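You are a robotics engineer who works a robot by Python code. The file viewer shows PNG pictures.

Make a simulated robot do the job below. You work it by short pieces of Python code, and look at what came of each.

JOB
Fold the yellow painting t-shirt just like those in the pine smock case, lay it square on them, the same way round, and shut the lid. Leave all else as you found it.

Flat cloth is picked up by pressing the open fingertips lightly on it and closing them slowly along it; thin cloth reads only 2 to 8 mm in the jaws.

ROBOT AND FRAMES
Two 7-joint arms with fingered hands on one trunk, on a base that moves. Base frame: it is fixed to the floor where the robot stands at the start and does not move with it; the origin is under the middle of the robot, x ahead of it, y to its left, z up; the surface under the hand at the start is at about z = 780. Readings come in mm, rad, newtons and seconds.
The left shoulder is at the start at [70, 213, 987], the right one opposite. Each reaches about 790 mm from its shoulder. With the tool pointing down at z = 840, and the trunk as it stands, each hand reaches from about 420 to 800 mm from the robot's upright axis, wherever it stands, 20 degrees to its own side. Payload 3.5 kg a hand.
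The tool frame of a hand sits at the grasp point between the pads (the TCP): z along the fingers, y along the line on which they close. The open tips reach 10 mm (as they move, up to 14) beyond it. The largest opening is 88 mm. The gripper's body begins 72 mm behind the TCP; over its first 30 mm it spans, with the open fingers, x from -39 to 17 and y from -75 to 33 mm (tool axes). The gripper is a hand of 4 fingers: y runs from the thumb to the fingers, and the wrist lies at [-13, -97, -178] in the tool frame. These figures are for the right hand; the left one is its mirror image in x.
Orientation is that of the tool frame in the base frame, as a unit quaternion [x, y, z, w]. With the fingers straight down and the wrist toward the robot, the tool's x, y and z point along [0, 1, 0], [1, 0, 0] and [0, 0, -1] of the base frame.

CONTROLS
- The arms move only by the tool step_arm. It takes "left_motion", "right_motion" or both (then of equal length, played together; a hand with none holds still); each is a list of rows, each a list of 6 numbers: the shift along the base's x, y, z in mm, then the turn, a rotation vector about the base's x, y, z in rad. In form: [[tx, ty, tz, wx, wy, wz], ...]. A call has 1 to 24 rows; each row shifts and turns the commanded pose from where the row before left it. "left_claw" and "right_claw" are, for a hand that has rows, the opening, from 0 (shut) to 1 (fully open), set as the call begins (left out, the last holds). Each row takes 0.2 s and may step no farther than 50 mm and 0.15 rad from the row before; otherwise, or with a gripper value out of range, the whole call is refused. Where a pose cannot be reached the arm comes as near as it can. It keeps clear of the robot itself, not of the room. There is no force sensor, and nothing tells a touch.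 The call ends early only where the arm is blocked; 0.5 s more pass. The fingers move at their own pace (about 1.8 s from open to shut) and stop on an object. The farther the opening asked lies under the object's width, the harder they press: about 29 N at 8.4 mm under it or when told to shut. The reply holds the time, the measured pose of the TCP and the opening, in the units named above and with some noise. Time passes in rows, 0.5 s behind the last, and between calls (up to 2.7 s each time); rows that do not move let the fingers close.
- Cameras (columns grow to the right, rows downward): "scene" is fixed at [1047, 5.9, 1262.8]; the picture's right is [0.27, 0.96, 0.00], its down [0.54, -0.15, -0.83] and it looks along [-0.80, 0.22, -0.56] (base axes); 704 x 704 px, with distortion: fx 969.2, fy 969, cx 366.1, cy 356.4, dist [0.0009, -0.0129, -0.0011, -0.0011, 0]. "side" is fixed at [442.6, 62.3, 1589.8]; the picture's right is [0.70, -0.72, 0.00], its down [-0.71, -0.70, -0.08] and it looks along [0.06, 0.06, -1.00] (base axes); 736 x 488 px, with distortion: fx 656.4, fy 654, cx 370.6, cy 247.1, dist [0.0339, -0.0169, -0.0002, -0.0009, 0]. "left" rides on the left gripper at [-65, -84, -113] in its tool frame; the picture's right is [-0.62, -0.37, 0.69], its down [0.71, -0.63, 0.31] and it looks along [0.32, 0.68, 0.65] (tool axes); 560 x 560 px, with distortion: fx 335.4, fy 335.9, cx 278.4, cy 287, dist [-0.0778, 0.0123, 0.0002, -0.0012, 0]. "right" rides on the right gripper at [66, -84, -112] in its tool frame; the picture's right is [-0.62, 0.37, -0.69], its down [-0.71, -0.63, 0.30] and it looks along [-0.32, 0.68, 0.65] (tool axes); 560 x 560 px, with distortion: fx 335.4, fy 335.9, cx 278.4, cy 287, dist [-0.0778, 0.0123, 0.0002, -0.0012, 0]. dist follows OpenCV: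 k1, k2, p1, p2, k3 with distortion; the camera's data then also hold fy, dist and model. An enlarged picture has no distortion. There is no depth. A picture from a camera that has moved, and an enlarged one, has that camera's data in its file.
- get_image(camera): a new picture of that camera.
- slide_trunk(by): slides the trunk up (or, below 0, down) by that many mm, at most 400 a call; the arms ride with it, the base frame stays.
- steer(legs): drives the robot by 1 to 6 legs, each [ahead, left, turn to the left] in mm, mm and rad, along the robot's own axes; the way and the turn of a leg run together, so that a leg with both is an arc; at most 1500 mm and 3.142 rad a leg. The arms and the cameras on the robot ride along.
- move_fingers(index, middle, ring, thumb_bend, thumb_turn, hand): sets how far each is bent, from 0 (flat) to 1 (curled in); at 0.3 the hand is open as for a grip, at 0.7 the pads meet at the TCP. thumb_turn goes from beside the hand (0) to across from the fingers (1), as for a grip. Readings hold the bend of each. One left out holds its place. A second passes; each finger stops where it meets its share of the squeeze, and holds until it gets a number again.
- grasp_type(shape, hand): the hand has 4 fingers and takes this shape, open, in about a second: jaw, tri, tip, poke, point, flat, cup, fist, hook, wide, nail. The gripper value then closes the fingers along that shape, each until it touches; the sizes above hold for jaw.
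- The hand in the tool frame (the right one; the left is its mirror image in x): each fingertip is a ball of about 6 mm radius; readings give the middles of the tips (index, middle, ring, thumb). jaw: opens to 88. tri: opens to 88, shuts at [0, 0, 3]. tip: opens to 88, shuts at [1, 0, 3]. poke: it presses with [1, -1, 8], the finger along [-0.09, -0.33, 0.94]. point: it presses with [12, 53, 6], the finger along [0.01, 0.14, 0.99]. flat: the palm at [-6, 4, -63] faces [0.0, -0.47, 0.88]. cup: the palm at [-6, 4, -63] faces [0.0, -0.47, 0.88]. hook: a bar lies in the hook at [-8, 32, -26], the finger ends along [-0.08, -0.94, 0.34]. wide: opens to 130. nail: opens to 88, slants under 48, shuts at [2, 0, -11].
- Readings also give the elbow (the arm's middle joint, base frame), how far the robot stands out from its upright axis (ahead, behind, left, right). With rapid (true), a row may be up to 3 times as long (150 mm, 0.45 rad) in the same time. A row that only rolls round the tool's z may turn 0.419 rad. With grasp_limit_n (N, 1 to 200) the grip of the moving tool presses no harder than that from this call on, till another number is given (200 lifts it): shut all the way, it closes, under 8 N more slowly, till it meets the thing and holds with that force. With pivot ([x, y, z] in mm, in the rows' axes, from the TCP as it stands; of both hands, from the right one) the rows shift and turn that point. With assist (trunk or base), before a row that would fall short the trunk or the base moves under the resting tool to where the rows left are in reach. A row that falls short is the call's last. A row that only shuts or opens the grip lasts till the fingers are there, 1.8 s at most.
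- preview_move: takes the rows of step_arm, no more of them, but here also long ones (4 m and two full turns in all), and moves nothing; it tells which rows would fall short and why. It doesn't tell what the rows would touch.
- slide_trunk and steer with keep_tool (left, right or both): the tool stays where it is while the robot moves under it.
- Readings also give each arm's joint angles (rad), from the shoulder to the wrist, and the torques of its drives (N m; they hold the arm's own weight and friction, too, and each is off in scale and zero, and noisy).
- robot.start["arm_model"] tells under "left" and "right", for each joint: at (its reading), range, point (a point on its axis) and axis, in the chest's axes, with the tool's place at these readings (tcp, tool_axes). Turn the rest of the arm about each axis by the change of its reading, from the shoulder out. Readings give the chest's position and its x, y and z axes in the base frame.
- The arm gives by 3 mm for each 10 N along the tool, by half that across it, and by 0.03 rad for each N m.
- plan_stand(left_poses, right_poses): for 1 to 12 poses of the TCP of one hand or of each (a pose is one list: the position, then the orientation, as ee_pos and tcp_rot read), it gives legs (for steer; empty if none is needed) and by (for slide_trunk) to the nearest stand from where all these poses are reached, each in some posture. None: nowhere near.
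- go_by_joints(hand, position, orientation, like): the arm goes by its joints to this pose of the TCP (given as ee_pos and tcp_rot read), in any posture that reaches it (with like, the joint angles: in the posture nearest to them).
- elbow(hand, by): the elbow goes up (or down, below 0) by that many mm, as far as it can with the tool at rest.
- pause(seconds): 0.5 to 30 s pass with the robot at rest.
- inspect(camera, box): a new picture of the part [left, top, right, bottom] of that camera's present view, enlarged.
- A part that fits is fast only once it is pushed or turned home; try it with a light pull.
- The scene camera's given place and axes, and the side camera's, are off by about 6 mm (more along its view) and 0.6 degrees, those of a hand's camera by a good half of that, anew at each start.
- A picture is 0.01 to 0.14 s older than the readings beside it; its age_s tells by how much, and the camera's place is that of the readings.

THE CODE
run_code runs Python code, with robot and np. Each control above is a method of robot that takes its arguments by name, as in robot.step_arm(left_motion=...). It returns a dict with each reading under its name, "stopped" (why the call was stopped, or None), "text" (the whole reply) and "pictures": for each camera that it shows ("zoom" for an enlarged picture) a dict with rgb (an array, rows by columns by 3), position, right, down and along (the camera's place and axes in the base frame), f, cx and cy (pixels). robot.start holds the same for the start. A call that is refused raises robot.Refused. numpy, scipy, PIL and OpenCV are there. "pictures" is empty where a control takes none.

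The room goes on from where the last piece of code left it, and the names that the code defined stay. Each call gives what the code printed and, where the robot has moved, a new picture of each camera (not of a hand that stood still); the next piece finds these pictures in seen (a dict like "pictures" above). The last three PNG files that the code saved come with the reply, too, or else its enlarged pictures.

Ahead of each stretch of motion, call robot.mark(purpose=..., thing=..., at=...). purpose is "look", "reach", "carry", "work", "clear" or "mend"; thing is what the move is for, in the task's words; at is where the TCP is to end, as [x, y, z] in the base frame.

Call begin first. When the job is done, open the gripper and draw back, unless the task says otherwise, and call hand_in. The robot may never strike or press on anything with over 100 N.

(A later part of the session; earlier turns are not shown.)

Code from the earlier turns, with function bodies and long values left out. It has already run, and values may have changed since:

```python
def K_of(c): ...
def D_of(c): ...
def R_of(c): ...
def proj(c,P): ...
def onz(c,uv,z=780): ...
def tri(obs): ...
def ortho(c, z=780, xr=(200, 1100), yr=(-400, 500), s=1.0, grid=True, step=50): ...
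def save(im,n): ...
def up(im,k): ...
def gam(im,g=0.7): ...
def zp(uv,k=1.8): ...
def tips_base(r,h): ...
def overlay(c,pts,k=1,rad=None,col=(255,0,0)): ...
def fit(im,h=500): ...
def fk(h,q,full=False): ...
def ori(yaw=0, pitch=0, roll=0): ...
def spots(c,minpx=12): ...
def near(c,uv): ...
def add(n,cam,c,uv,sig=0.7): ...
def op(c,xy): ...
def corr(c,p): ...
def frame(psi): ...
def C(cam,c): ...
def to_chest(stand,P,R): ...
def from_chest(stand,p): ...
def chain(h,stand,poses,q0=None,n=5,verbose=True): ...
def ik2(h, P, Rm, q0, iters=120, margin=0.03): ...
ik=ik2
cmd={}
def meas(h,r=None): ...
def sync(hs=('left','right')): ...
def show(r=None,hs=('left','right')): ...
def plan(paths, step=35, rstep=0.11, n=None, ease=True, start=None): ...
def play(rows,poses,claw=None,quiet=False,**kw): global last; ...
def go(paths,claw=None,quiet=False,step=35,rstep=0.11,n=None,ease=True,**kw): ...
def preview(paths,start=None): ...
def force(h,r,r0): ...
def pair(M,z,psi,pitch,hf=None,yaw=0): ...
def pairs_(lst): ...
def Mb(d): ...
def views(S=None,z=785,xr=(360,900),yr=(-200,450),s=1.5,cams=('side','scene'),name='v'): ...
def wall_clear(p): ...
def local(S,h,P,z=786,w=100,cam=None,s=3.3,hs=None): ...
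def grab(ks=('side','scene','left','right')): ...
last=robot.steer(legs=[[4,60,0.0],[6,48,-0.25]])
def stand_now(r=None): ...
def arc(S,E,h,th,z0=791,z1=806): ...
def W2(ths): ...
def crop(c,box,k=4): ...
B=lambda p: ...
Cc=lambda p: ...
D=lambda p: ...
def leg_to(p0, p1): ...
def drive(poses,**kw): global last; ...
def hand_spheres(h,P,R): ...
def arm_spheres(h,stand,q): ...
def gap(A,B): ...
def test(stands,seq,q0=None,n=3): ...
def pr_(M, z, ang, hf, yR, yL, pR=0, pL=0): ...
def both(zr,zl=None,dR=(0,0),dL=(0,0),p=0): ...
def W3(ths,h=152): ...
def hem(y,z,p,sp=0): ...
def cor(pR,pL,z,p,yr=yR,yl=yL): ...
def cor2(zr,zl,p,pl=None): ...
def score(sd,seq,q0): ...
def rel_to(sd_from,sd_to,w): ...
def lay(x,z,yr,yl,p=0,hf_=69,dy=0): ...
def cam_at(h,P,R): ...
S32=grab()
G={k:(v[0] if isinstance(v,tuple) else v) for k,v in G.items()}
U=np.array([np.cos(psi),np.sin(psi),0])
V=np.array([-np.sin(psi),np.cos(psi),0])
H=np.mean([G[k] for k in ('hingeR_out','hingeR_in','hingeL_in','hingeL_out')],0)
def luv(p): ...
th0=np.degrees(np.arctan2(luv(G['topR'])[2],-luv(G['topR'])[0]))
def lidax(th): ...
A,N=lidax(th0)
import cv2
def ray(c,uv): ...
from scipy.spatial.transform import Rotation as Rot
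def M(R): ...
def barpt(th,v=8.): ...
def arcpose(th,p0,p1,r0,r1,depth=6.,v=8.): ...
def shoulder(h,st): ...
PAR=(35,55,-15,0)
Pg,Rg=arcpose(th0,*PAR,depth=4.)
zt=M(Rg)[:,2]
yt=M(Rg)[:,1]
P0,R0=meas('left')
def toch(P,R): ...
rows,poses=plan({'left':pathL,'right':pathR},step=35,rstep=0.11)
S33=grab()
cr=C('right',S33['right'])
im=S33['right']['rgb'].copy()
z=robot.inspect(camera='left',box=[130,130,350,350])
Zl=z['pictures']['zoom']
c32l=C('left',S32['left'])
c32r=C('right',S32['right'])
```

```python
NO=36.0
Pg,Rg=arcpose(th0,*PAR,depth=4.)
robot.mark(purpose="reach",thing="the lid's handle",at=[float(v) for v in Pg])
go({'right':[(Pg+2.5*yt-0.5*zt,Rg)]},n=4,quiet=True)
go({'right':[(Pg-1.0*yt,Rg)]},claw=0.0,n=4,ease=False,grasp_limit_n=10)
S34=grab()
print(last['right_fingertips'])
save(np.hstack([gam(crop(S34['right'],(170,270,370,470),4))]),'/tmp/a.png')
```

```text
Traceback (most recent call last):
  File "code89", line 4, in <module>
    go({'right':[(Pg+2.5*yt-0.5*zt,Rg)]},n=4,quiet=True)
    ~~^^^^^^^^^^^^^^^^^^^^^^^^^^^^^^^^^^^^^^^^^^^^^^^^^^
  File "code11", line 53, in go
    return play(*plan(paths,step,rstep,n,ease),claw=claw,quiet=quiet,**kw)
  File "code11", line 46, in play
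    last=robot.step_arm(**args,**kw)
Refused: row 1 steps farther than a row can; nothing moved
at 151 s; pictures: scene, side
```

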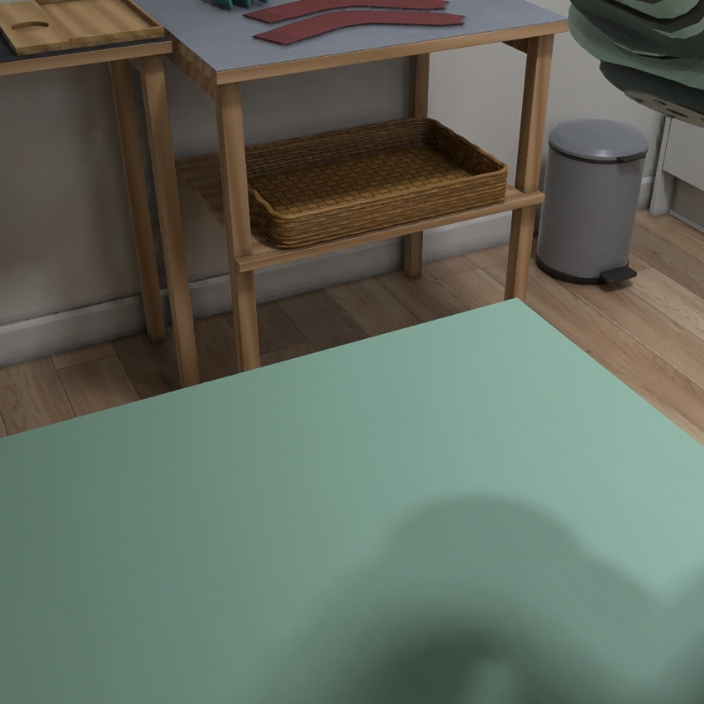

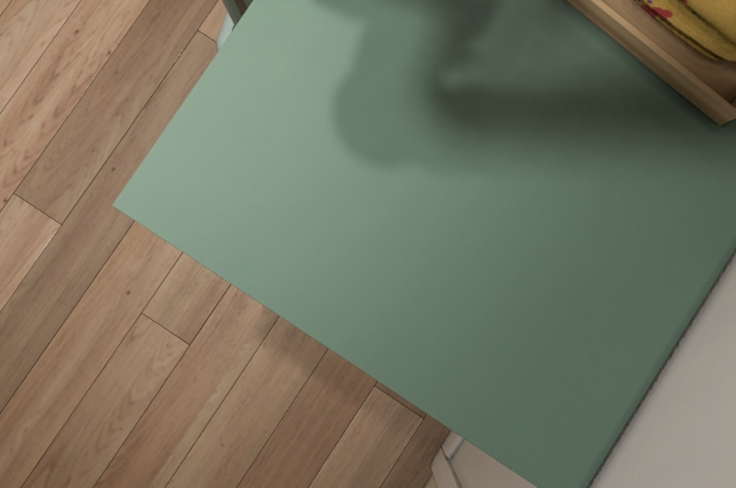

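```python
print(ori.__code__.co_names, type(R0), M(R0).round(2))
Rref=np.array([[0,1,0],[1,0,0],[0,0,-1.]])
R0=Rot.from_matrix(Rref) if hasattr(R0,'as_matrix') else Rref
print(M(ori(0,0,20)).round(3))
mine={'M','A','N','U','V','Z','H','G','st','bar','lo','hi','am','qL','qR','P0','Pc','Rc','res','out','CM','CA','cp0','pts','psi','cl','cr','AL','NO','PAR','R_','o','r','z','p','d','q','m','t','w','R','P','im','a','b','u','v','k','x','y','cp','al','ang','rows','poses','shoulder','f'}
for f_ in (ori,plan,play,go,meas,sync,show,chain,ik,fk,C,tri,proj,onz,grab,crop,gam,up,preview,stand_now,wall_clear,tips_base,cam_at,ortho):
    names=set(f_.__code__.co_names)
    for c_ in f_.__code__.co_consts:
        if hasattr(c_,'co_names'): names|=set(c_.co_names)
    print(f_.__name__, names&mine, end='; ')
Pg,Rg=arcpose(th0,*PAR,depth=4.)
print('\n',Pg, M(Rg).round(3), M(cmd['right'][1]).round(3), cmd['right'][0])
Pl,Rl=meas('left'); print(M(Rl).round(2))
for v in ([0,40,0],[0,-40,0],[0,50,-45],[39,50,-45],[-20,50,-45],[10,33,-100],[39,33,-100],[13,-97,-178],[-65,-84,-113]): print((Pl+M(Rl)@np.array(v)).round())
```

```text
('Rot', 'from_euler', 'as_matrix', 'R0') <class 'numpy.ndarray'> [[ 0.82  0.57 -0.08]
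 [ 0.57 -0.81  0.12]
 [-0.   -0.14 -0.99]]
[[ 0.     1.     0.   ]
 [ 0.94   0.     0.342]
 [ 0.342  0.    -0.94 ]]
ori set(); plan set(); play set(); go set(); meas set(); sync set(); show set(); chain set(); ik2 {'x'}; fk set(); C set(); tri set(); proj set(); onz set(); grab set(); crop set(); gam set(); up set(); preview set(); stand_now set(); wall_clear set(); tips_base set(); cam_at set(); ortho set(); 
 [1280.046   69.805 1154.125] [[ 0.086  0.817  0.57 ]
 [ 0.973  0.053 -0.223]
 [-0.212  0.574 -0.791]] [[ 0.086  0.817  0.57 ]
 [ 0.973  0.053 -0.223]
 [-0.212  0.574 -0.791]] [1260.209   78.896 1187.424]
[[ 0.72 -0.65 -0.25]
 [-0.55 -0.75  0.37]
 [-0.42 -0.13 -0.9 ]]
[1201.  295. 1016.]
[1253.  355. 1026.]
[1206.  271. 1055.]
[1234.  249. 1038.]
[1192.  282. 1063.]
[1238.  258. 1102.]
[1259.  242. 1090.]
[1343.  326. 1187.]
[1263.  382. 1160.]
at 151 s; pictures: none, as the robot has not moved
```

```python
robot.mark(purpose="reach",thing="the lid's handle",at=[float(v) for v in Pg])
go({'right':[(Pg+2.5*yt-0.5*zt,Rg)]},n=4,quiet=True)
go({'right':[(Pg-1.0*yt,Rg)]},claw=0.0,n=4,ease=False,grasp_limit_n=10)
S34=grab()
print(last['right_fingertips'])
save(np.hstack([gam(crop(S34['right'],(170,270,370,470),4))]),'/tmp/a.png')
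```

```text
t 153.7 stopped None base [767.5, 476.0, -1.124] chest z 1129.1
  right [1279.7   71.7 1153. ] lag [ 0.5  1.9 -0.6] [-0.005  0.006  0.003] open 0.0 elbow [804.2, 128.2, 1240.2] q [ 2.   -0.24  1.4   0.92  0.37 -0.02 -1.29]
[[3.7, 4.3, 3.5], [-8.8, 5.7, 2.4], [-22.8, 5.8, 1.2], [-0.4, -6.9, 3.0]]
at 154 s; pictures: scene, right, side, a.png
```

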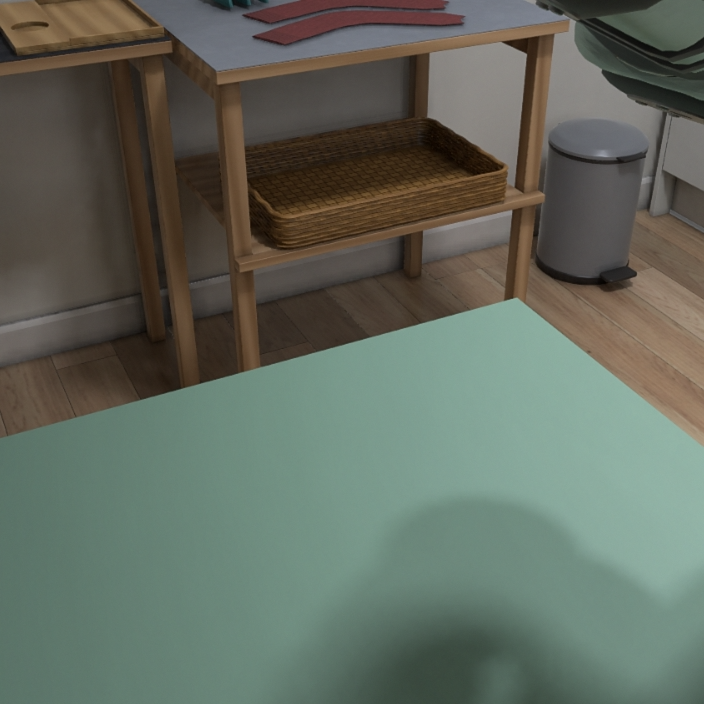

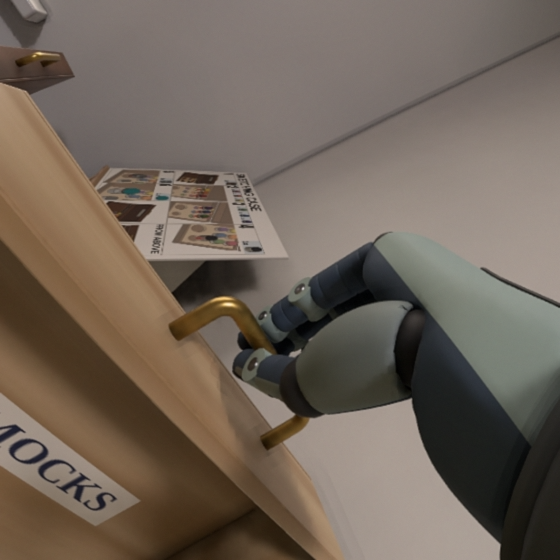

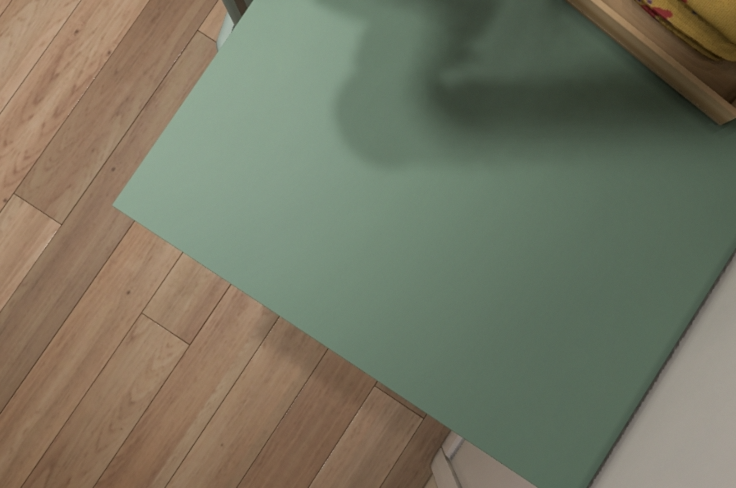

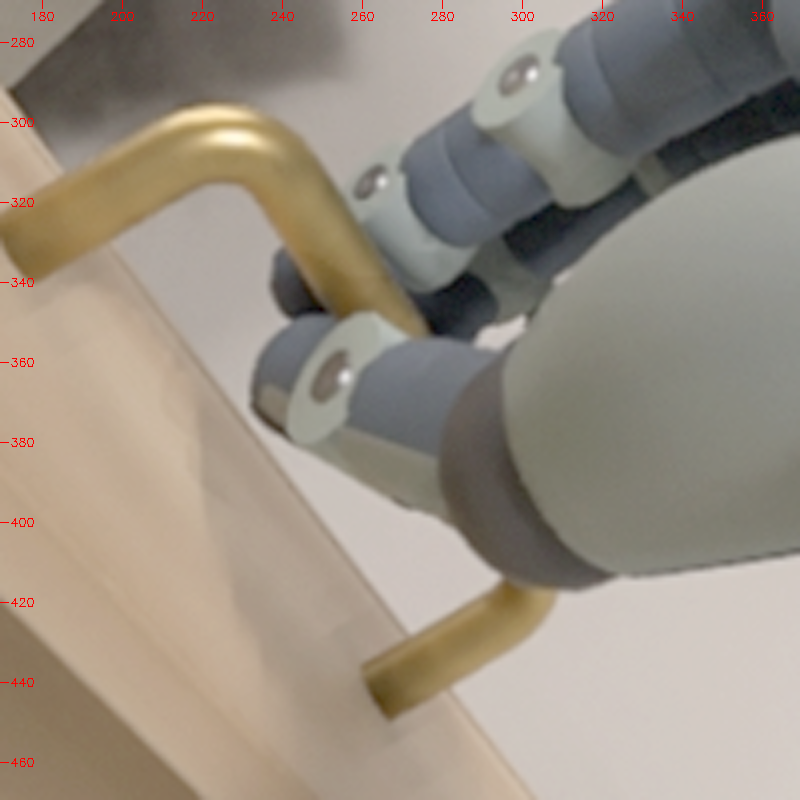

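```python
from scipy.optimize import least_squares
cr=C('right',S34['right'])
def lidpt(th,al_,no_,v_):
    a_,n_=lidax(th); return H+al_*a_+no_*n_+v_*V
model={'hL':(338.5,35.0,40.6),'footL':(315,34.1,40),'footR':(314.1,38.3,-42.5)}
obs={'hL':(229.5,297.5),'footL':(175,332.5),'footR':(264.5,443)}
for th in (th0,97.5,97,96.5,96): print(th,[proj(cr,lidpt(th,*model[k]))[0].round(1) for k in obs])
def bar_in_tool(th):
    P_,R_=meas('right'); a_=M(R_).T@(barpt(th,0)-P_); b_=M(R_).T@V
    return [(a_+b_*(x_-a_[0])/b_[0]).round(1) for x_ in (4,0,-9,-23)]
print(bar_in_tool(th0),bar_in_tool(97))
```

```text
98.24319470727337 [array([228.8, 297.6]), array([176.4, 331.1]), array([266. , 441.5])]
97.5 [array([231.8, 301.9]), array([177.7, 336.1]), array([268.9, 447.2])]
97 [array([233.7, 305. ]), array([178.6, 339.6]), array([270.9, 451.3])]
96.5 [array([235.8, 308.2]), array([179.4, 343.4]), array([272.9, 455.4])]
96 [array([237.8, 311.7]), array([180.2, 347.3]), array([274.9, 459.7])]
[array([ 4. ,  0.8, -5.9]), array([ 0. ,  0.8, -4.8]), array([-9. ,  0.8, -2.4]), array([-23. ,   0.7,   1.4])] [array([  4. ,  -4.1, -11.6]), array([  0. ,  -4.1, -10.6]), array([-9. , -4.2, -8.1]), array([-23. ,  -4.2,  -4.3])]
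at 154 s; pictures: none, as the robot has not moved
```

```python
def arcrows(ths,depths):
    P_,R_=cmd['right']; rows_=[]; poses_=[]
    for th,dp in zip(ths,depths):
        P2,R2=arcpose(th,*PAR,depth=dp)
        rows_.append(list(P2-P_)+list(Rot.from_matrix(M(R2)@M(R_).T).as_rotvec())); poses_.append((P2,R2)); P_,R_=P2,R2
    return {'right':rows_},{'right':poses_}
w=np.array([.15,.35,.6,.8,.95]+[1]*13+[.95,.85,.7,.55,.4,.25]); s=np.cumsum(w)/w.sum()
ths=th0+(6-th0)*s; deps=np.minimum(4+np.arange(1,25)*0.7,6.5)
print(type(rows['right']),type(poses['right']),type(poses['right'][0]))
rowsA,posesA=arcrows(ths,deps)
print(np.round(np.linalg.norm(np.array(rowsA['right'])[:,:3],axis=1),1))
rowsF,_=arcrows(list(ths[:-2])+[3,0],deps)
pv=robot.preview_move(right_motion=[[float(v) for v in r_] for r_ in rowsF['right']]); print(pv['text'][:600])
if 'every row is in reach' in pv['text']:
    robot.mark(purpose="work",thing="the lid of the smock case",at=[float(v) for v in arcpose(0,*PAR,depth=6.5)[0]])
    rowsA['right']=np.array(rowsA['right']) if isinstance(rows['right'],np.ndarray) else [[float(v) for v in r_] for r_ in rowsA['right']]
    play(rowsA,posesA)
    S35=grab()
    cr=C('right',S35['right'])
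    print(last['right_fingertips'])
    for th in (7,6,5): print(th,[proj(cr,lidpt(th,*model[k]))[0].round(1) for k in obs])
    save(up(gam(S35['right']['rgb']),2),'/tmp/a.png'); save(up(gam(S35['left']['rgb']),2),'/tmp/b.png')
```

```text
<class 'list'> <class 'list'> <class 'tuple'>
[ 3.1  9.3 16.3 22.1 26.6 28.  28.  28.  28.  28.  28.  28.  28.  28.  28.  28.  28.  28.  26.6 23.8 19.6 15.4 11.2  7. ]
every row is in reach
right fingertips at the last pose, as now bent (base frame): [[866.0, 50.0, 859.0], [867.0, 36.0, 861.0], [866.0, 22.0, 862.0], [858.0, 44.0, 851.0]]
t 158.9 stopped None base [767.4, 475.9, -1.124] chest z 1128.2
  right [865.8  43.7 894.7] lag [-0.1 -0.3  0.6] [-0.004  0.001  0.003] open 0.0 elbow [427.4, 84.2, 1070.9] q [ 1.26  1.16  1.09  2.   -0.5  -0.42 -2.03]
[[5.1, 1.9, 3.0], [-9.1, 2.4, 1.8], [-23.2, 3.1, -0.2], [-0.9, -5.1, 2.0]]
7 [array([227.3, 284.5]), array([212.4, 284.6]), array([315.8, 385.5])]
6 [array([217.4, 294.6]), array([204.3, 292.7]), array([310.1, 393.3])]
5 [array([207.1, 305. ]), array([195.9, 301. ]), array([304.2, 401.3])]
at 159 s; pictures: scene, right, side, a.png, b.png
```

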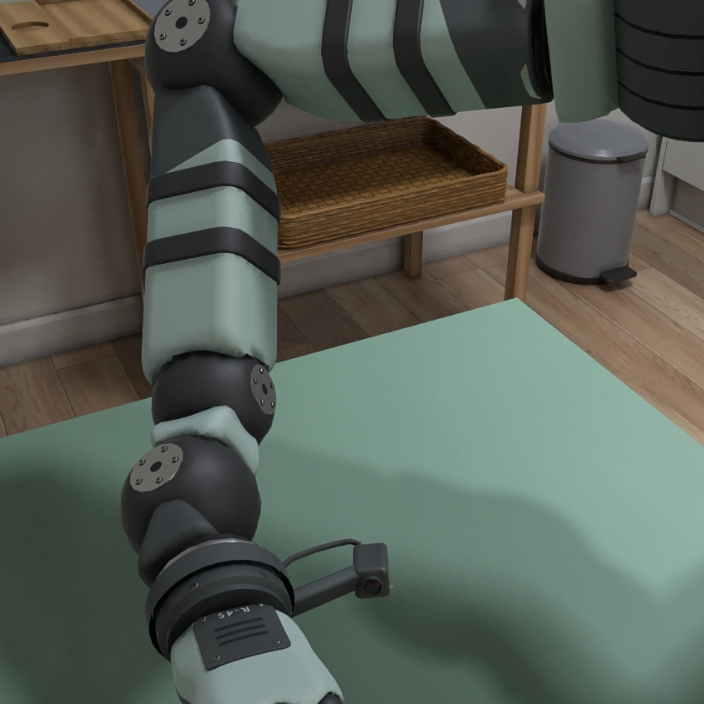

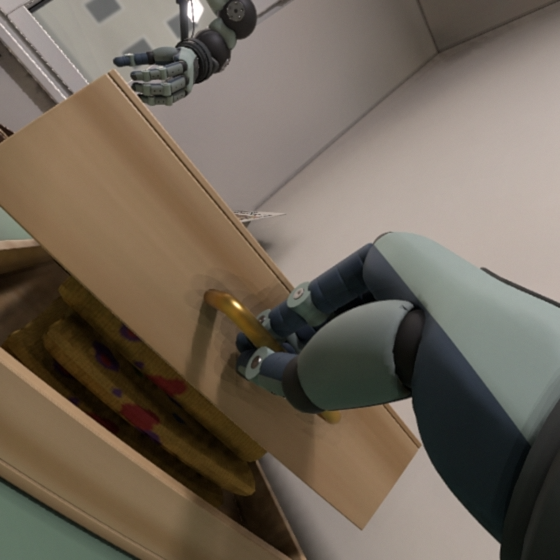

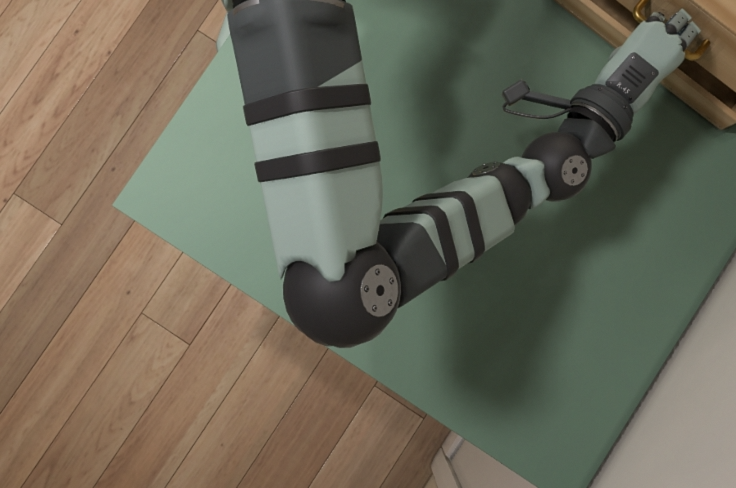

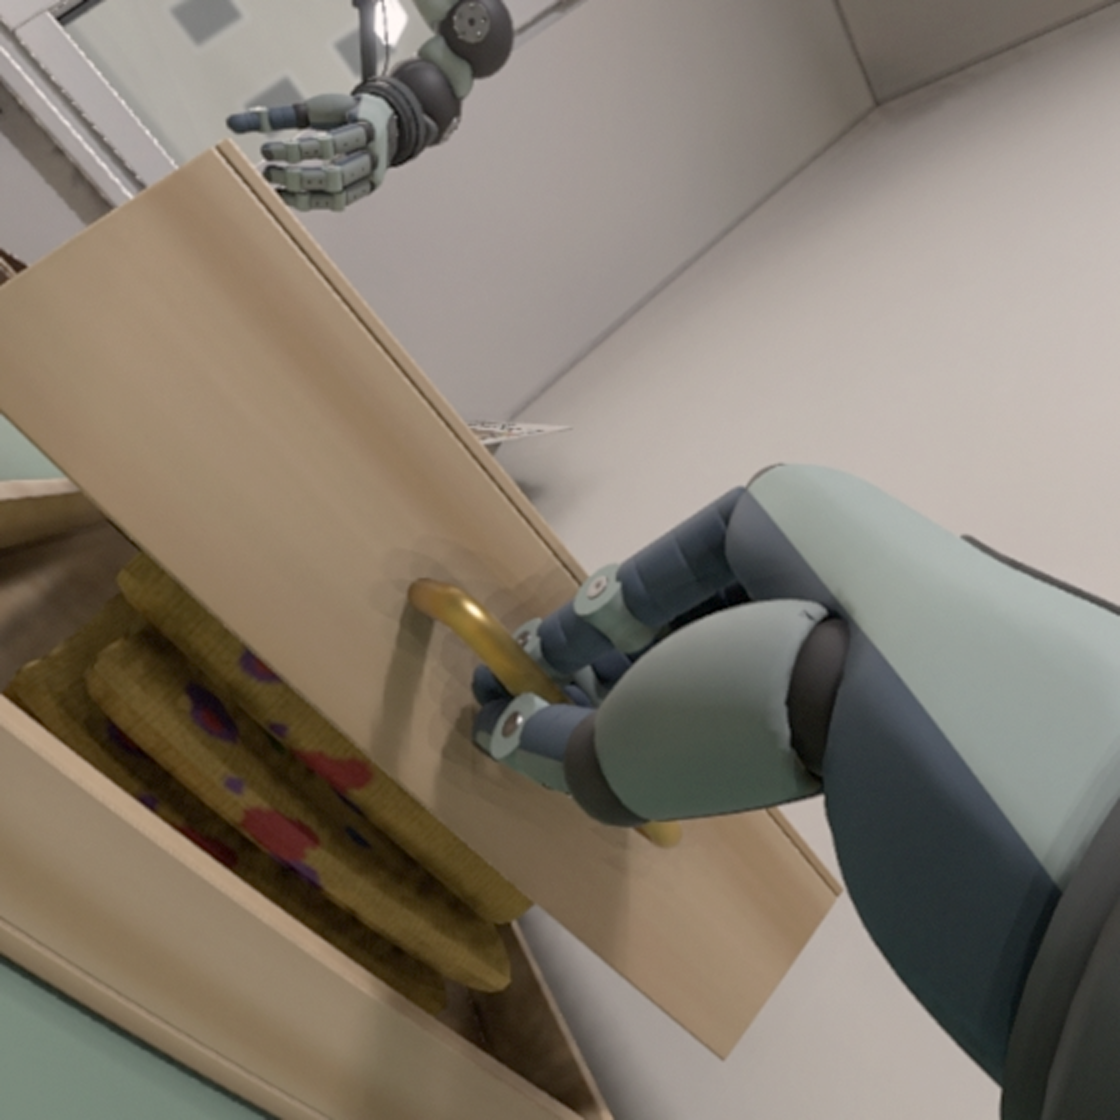

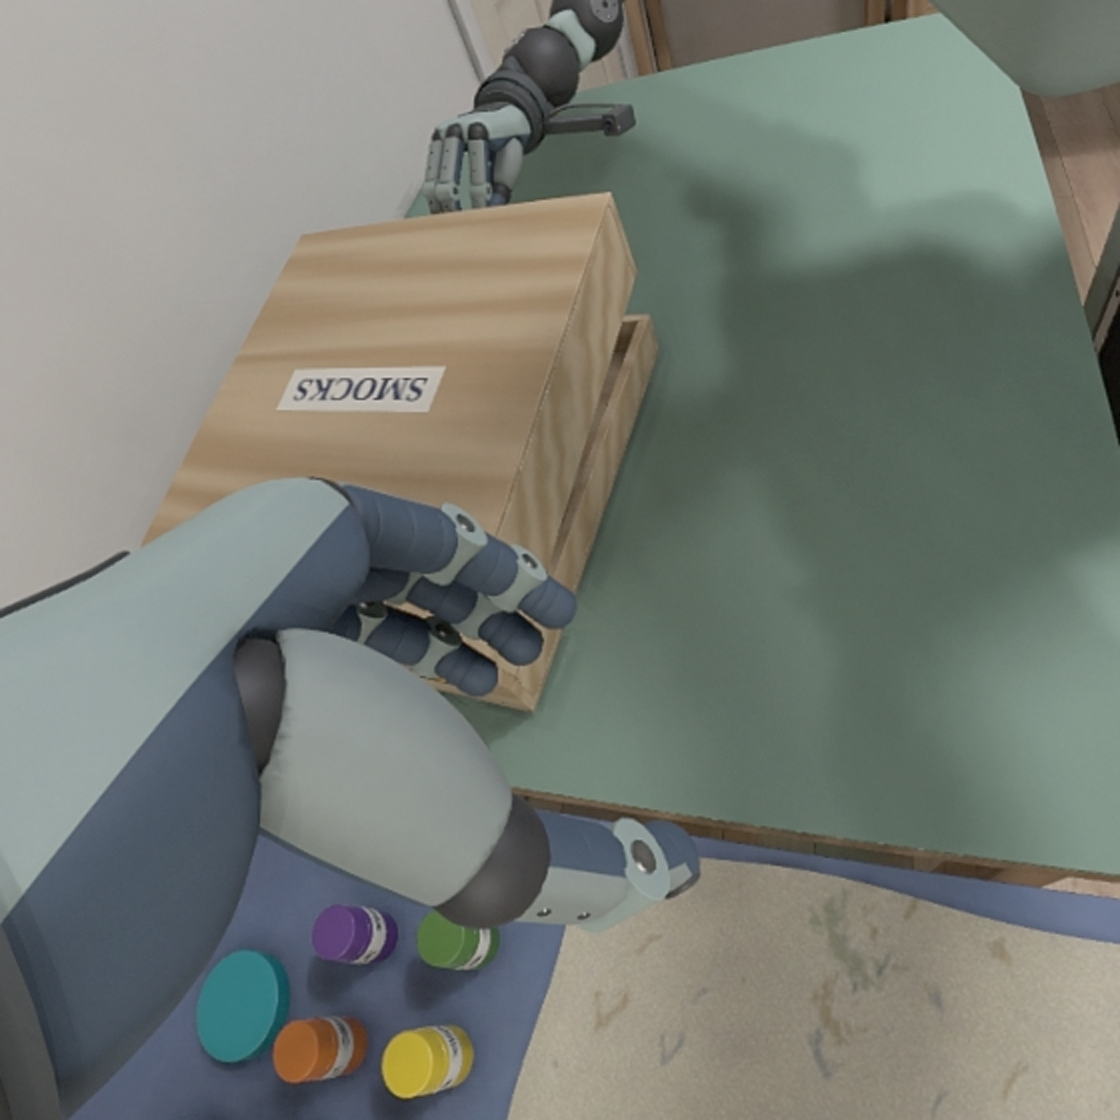

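```python
def onplane(c,uv,p0,n):
    o_,d_=ray(c,uv); return o_+d_*((p0-o_)@n)/(d_@n)
a_,n_=lidax(6)
for uv in ((362,529),(20,223),(263,452)):
    q_=onplane(cr,uv,H+313.5*a_,a_); print('lid edge',q_.round(1),luv(q_).round(1))
for uv in ((2,359),(150,468),(275,559)):
    q_=onplane(cr,uv,H-313.5*U,U); print('rim',q_.round(1),luv(q_).round(1))
save(gam(crop(S35['right'],(0,300,320,560),4)),'/tmp/a.png')
s0=S33['side']['rgb']; s1=S35['side']['rgb']
save(np.hstack([gam(crop(S33['side'],(636,60,736,160),6)),gam(crop(S35['side'],(636,60,736,160),6))]),'/tmp/b.png')
```

```text
lid edge [ 892.6 -107.8  861. ] [-311.6 -145.3   34.4]
lid edge [875.9 147.9 859.3] [-311.8  110.9   32.7]
lid edge [885.8  -7.4 857.7] [-312.   -44.7   31.1]
rim [876.4 113.8 815.9] [-313.5   77.   -10.7]
rim [881.6  33.2 817.5] [-313.5   -3.8   -9.2]
rim [888.  -66.6 815.7] [-313.5 -103.9  -11. ]
at 159 s; pictures: a.png, b.png
```

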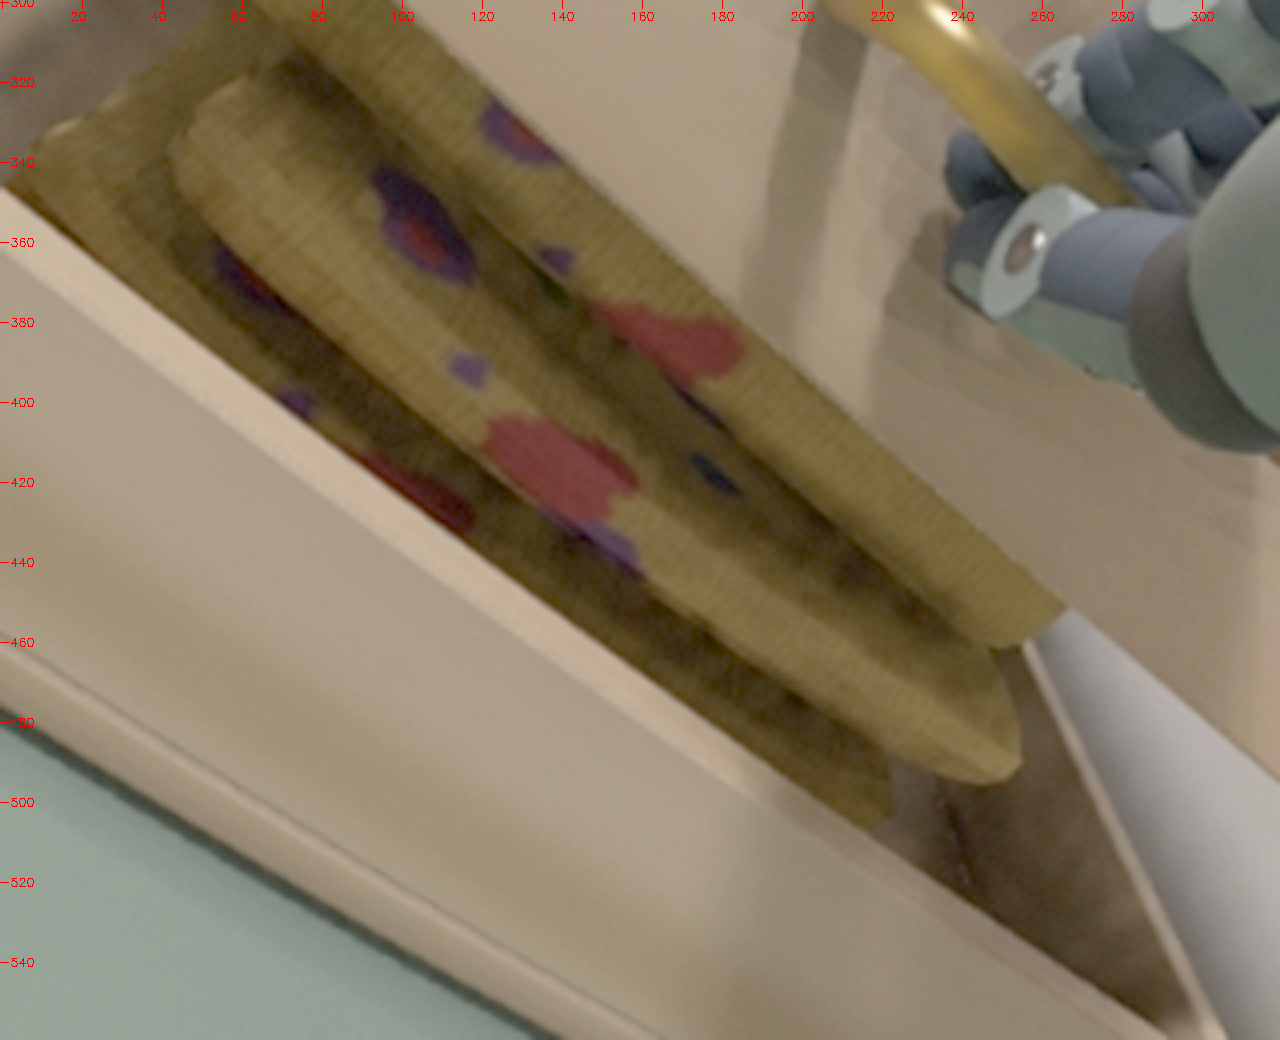

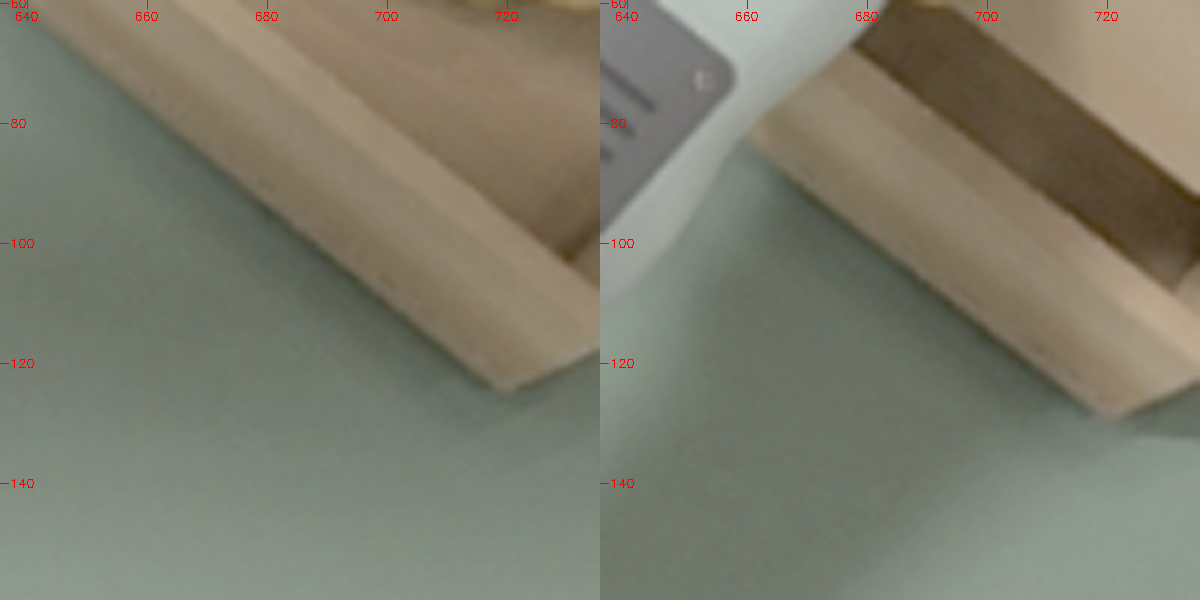

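```python
robot.mark(purpose="work",thing="the lid of the smock case",at=[float(v) for v in arcpose(-1.1,*PAR,depth=6.5)[0]])
rowsB,posesB=arcrows([5.2,3.8,2.3,1.0,0.1,-0.5,-0.85,-1.1],[6.5]*8)
rowsB['right']=[[float(v) for v in r_] for r_ in rowsB['right']]
play(rowsB,posesB)
S36=grab()
print(last['right_fingertips'])
save(up(gam(S36['right']['rgb']),2),'/tmp/a.png'); save(gam(crop(S36['left'],(140,90,360,380),4)),'/tmp/b.png')
```

```text
t 161.0 stopped None base [767.4, 476.0, -1.124] chest z 1128.2
  right [859.4  44.9 851.6] lag [-0.4  1.2 -0.8] [ 0.003 -0.    -0.   ] open 0.0 elbow [441.9, 83.5, 1048.2] q [ 1.14  1.08  1.07  1.85 -0.64 -0.52 -2.02]
[[6.3, 2.2, 2.8], [-9.1, 2.4, 1.8], [-23.6, 2.1, -0.5], [-0.9, -4.2, 2.5]]
at 161 s; pictures: scene, right, side, a.png, b.png
```

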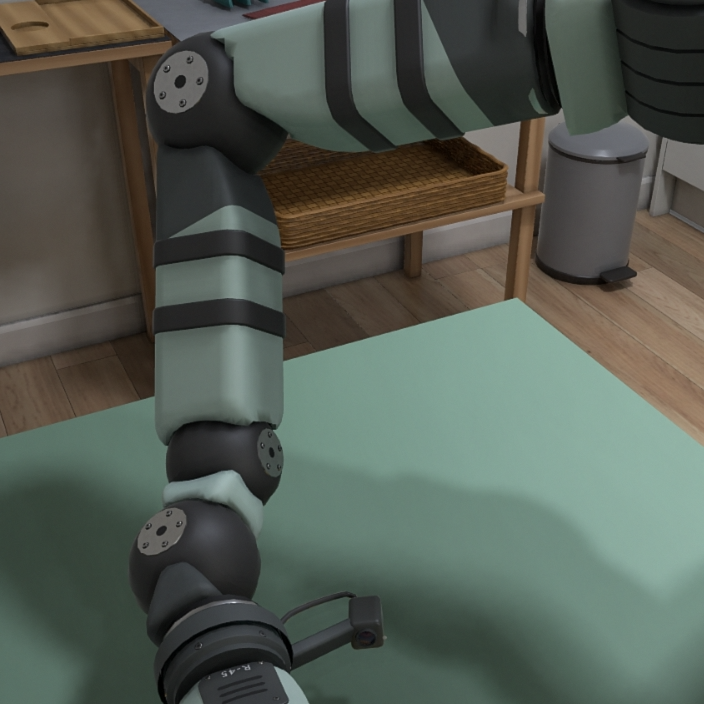

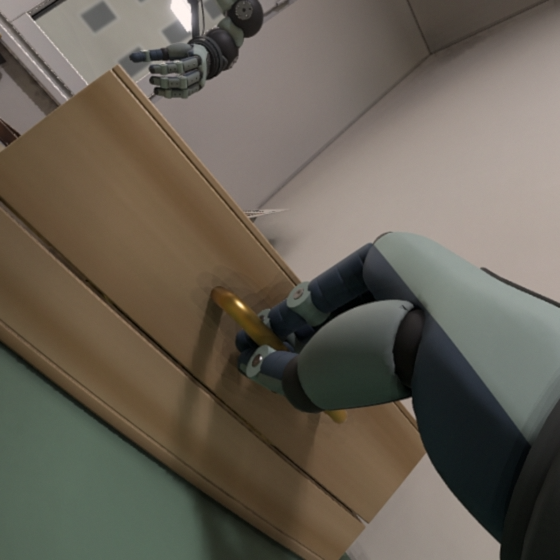

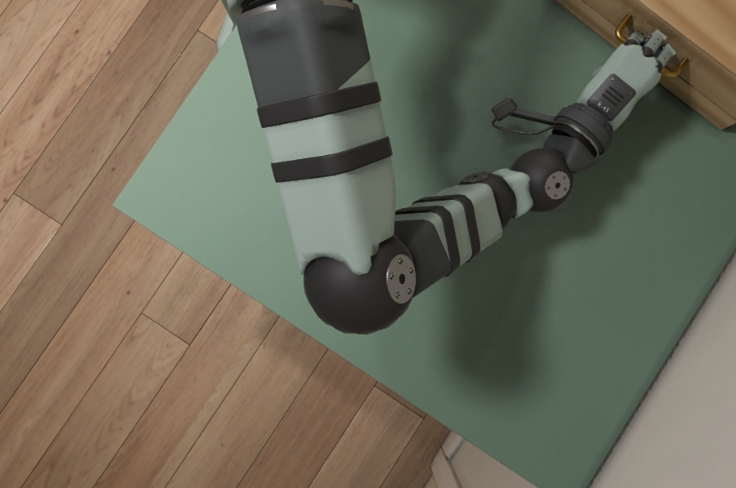

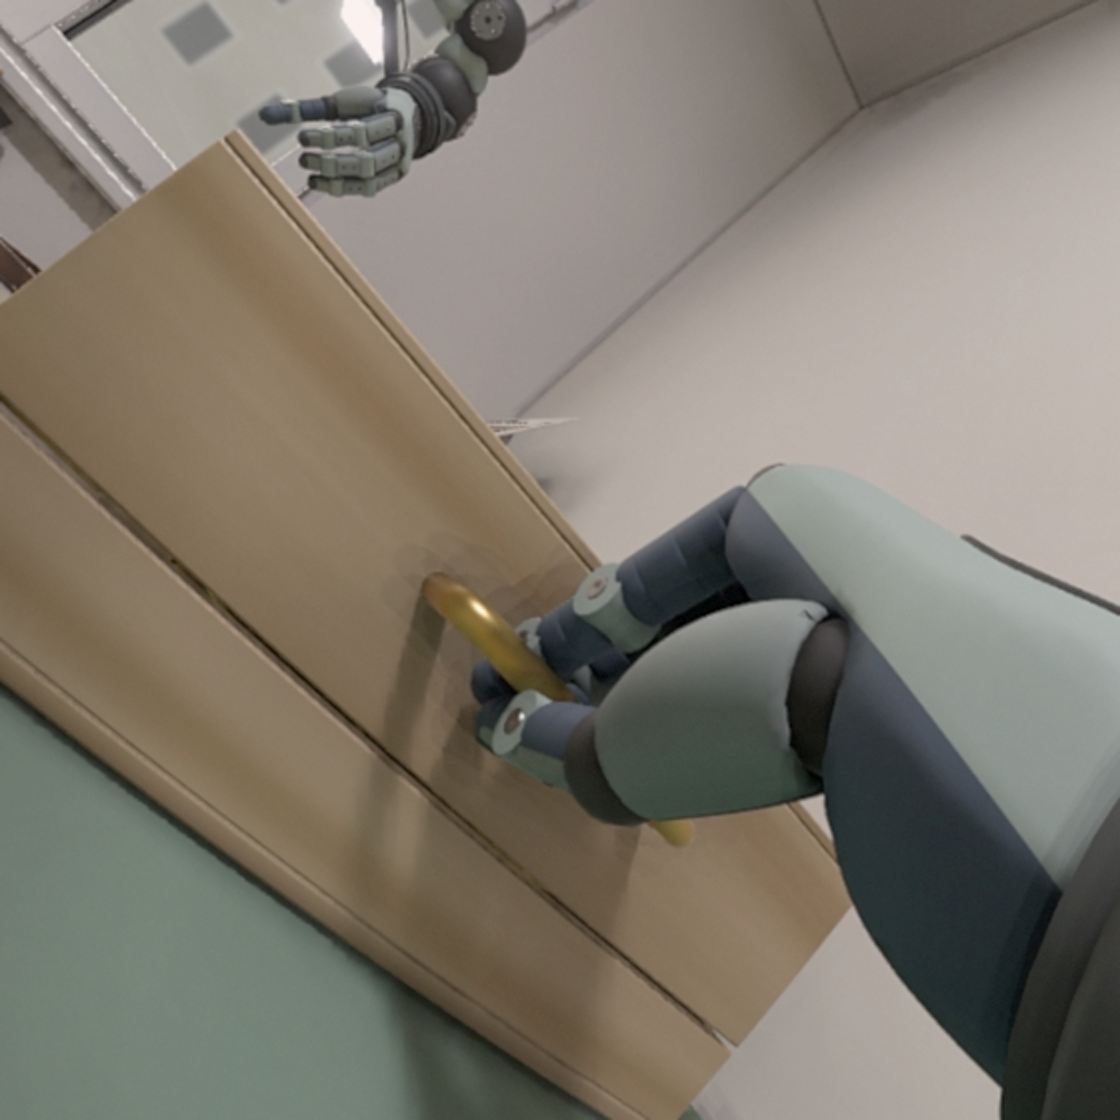

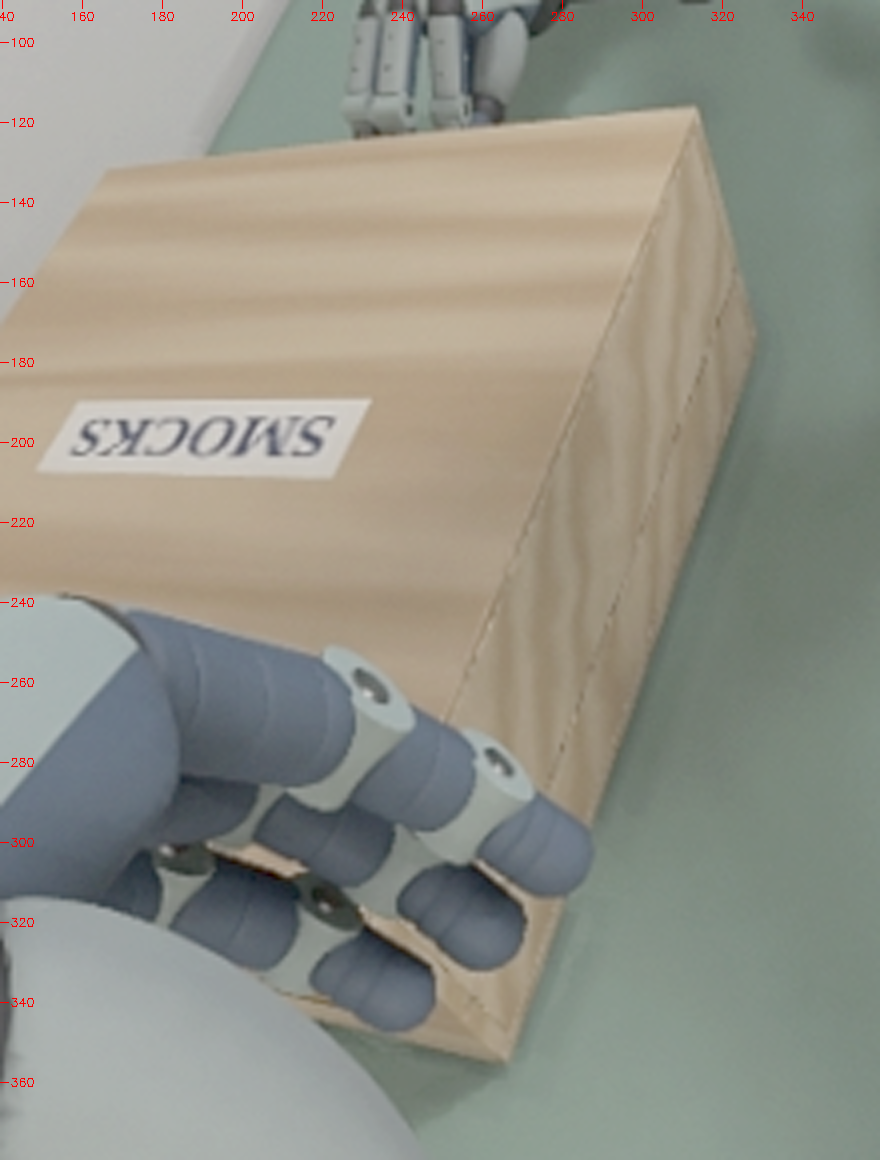

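```python
Pe,Re=cmd['right']; ze=M(Re)[:,2]; ye=M(Re)[:,1]
Pend=np.array([765,25,945.])
robot.mark(purpose="clear",thing="the lid's handle",at=[float(v) for v in Pend])
go({'right':[(Pe+1.0*ye-0.5*ze,Re)]},claw=19/88,n=1,ease=False,quiet=True,grasp_limit_n=200)
print(last['right_opening'])
if last['right_opening']>14:
    go({'right':[(Pe+1.5*ye-30*ze,Re),(Pend,ori(3.7,50,0))]},claw=1.0,n=9)
S37=grab()
save(up(gam(S37['right']['rgb']),2),'/tmp/a.png'); save(gam(crop(S37['left'],(140,90,360,380),4)),'/tmp/b.png')
```

```text
0.0
at 162 s; pictures: scene, right, side, a.png, b.png
```

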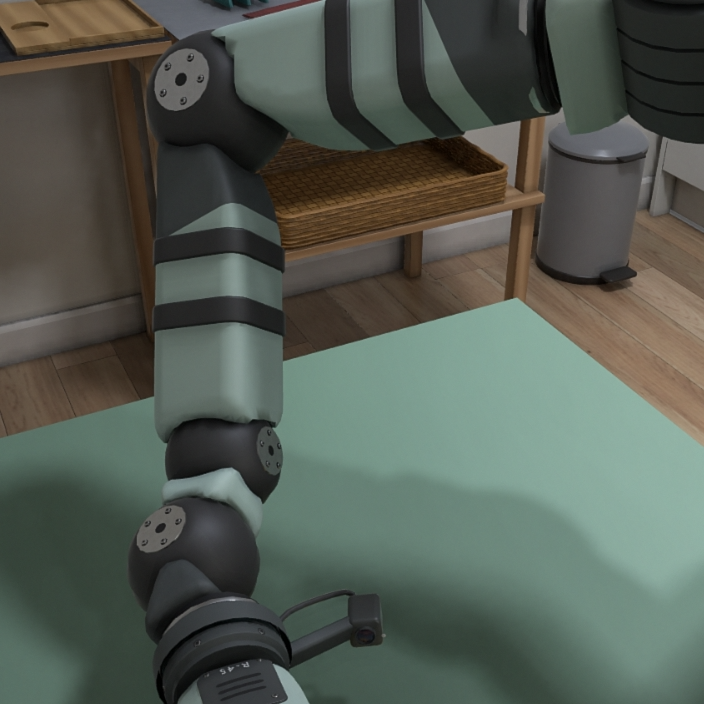

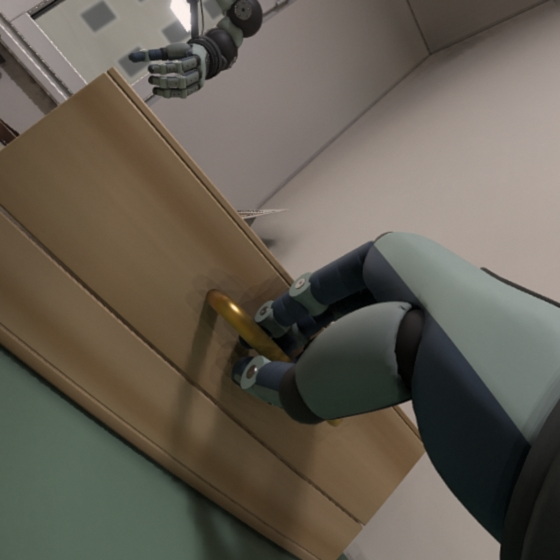

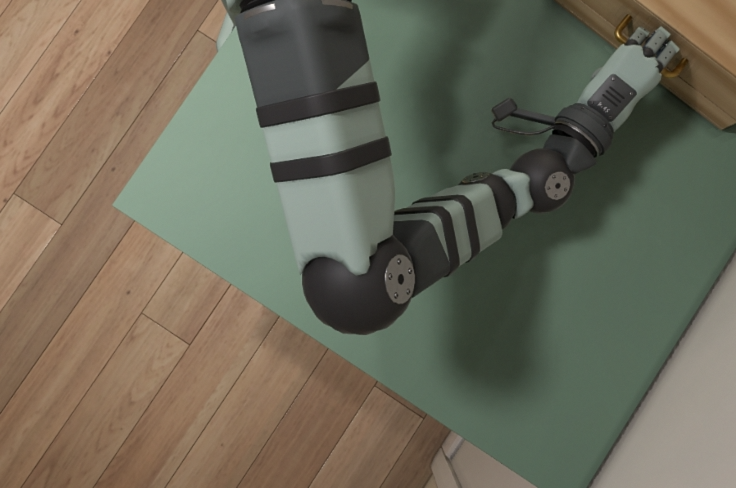

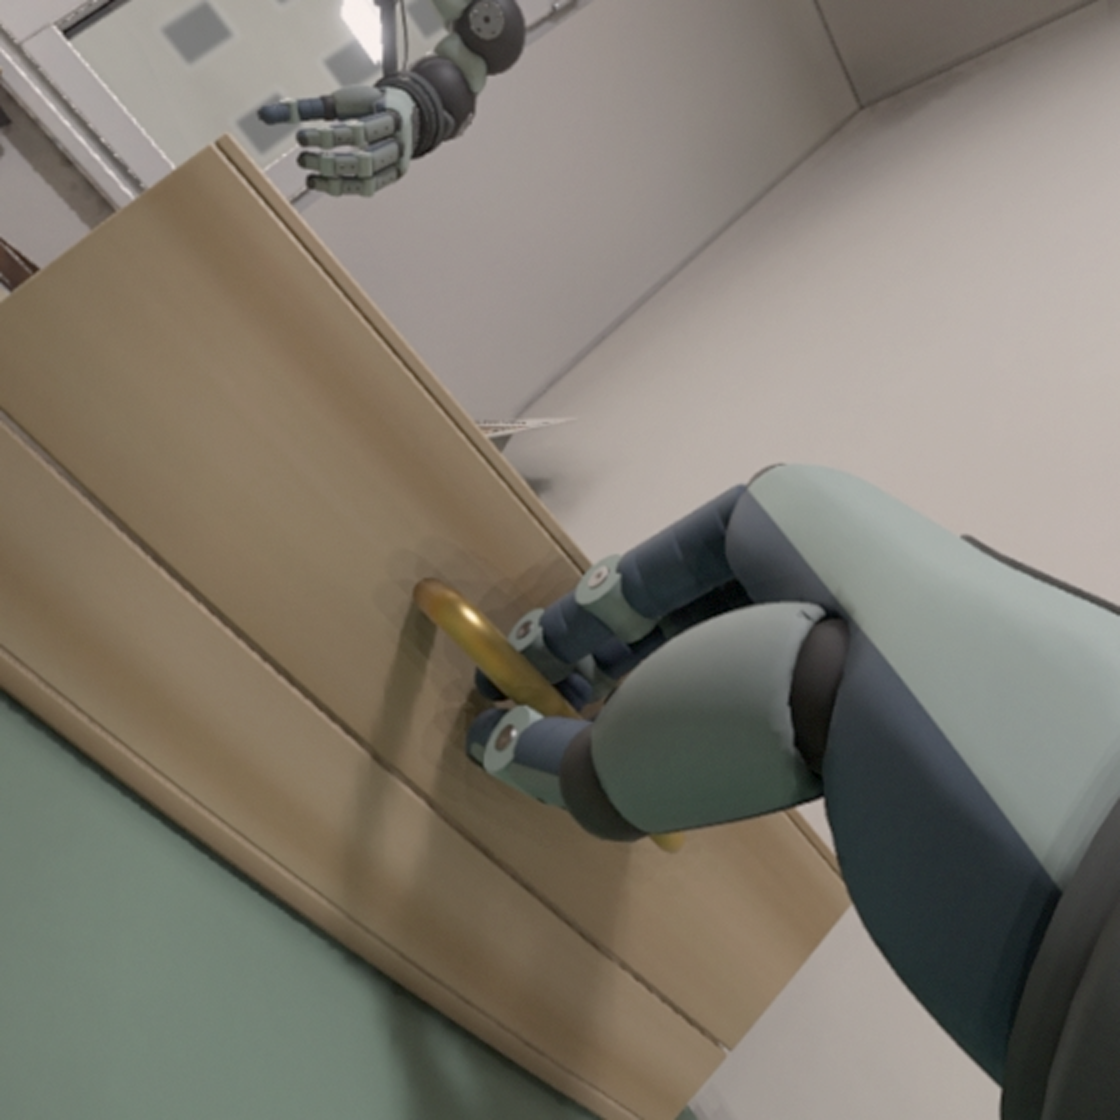

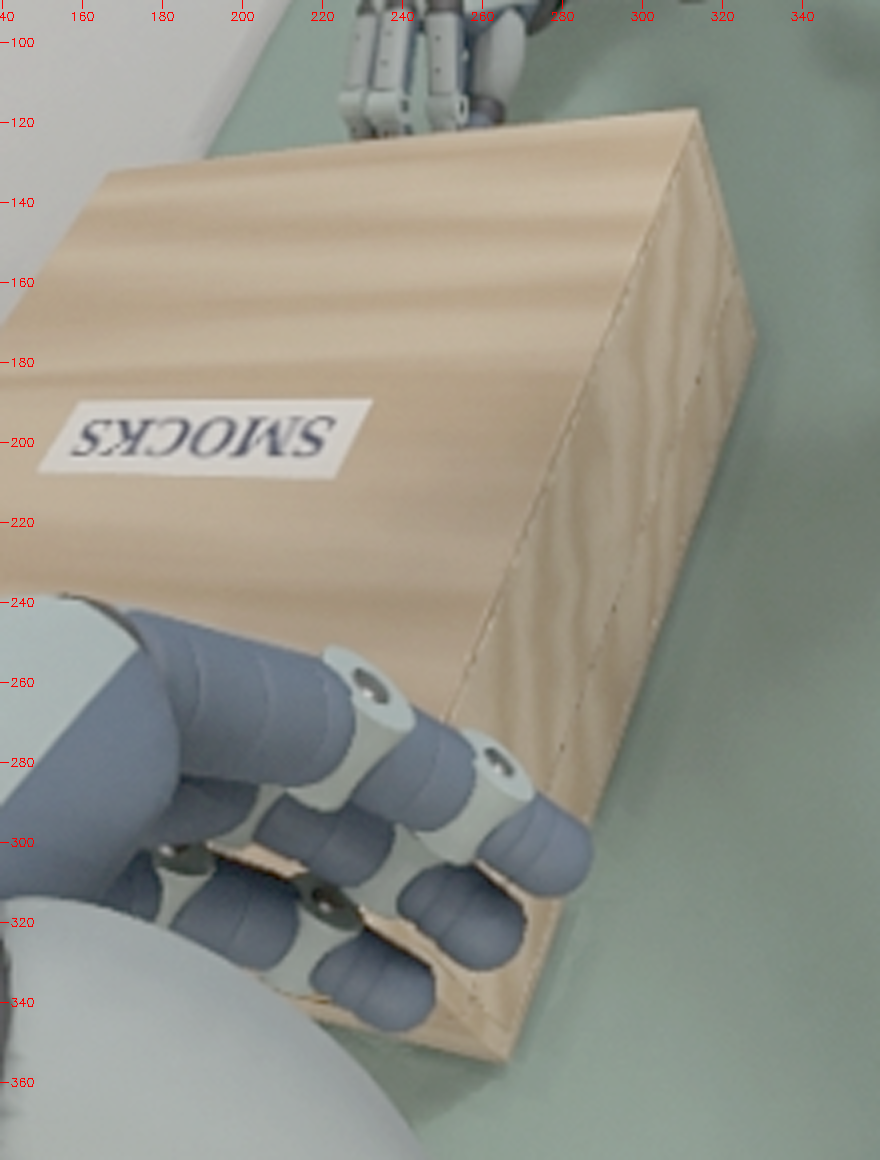

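```python
g=robot.get_image(camera='right')
print({k:v for k,v in g.items() if k in ('time_s','right_opening','right_fingertips')}, g['text'][:300])
save(gam(crop(g['pictures']['right'],(170,270,370,470),4)),'/tmp/a.png')
```

```text
{} taken
at 162 s; pictures: a.png
```

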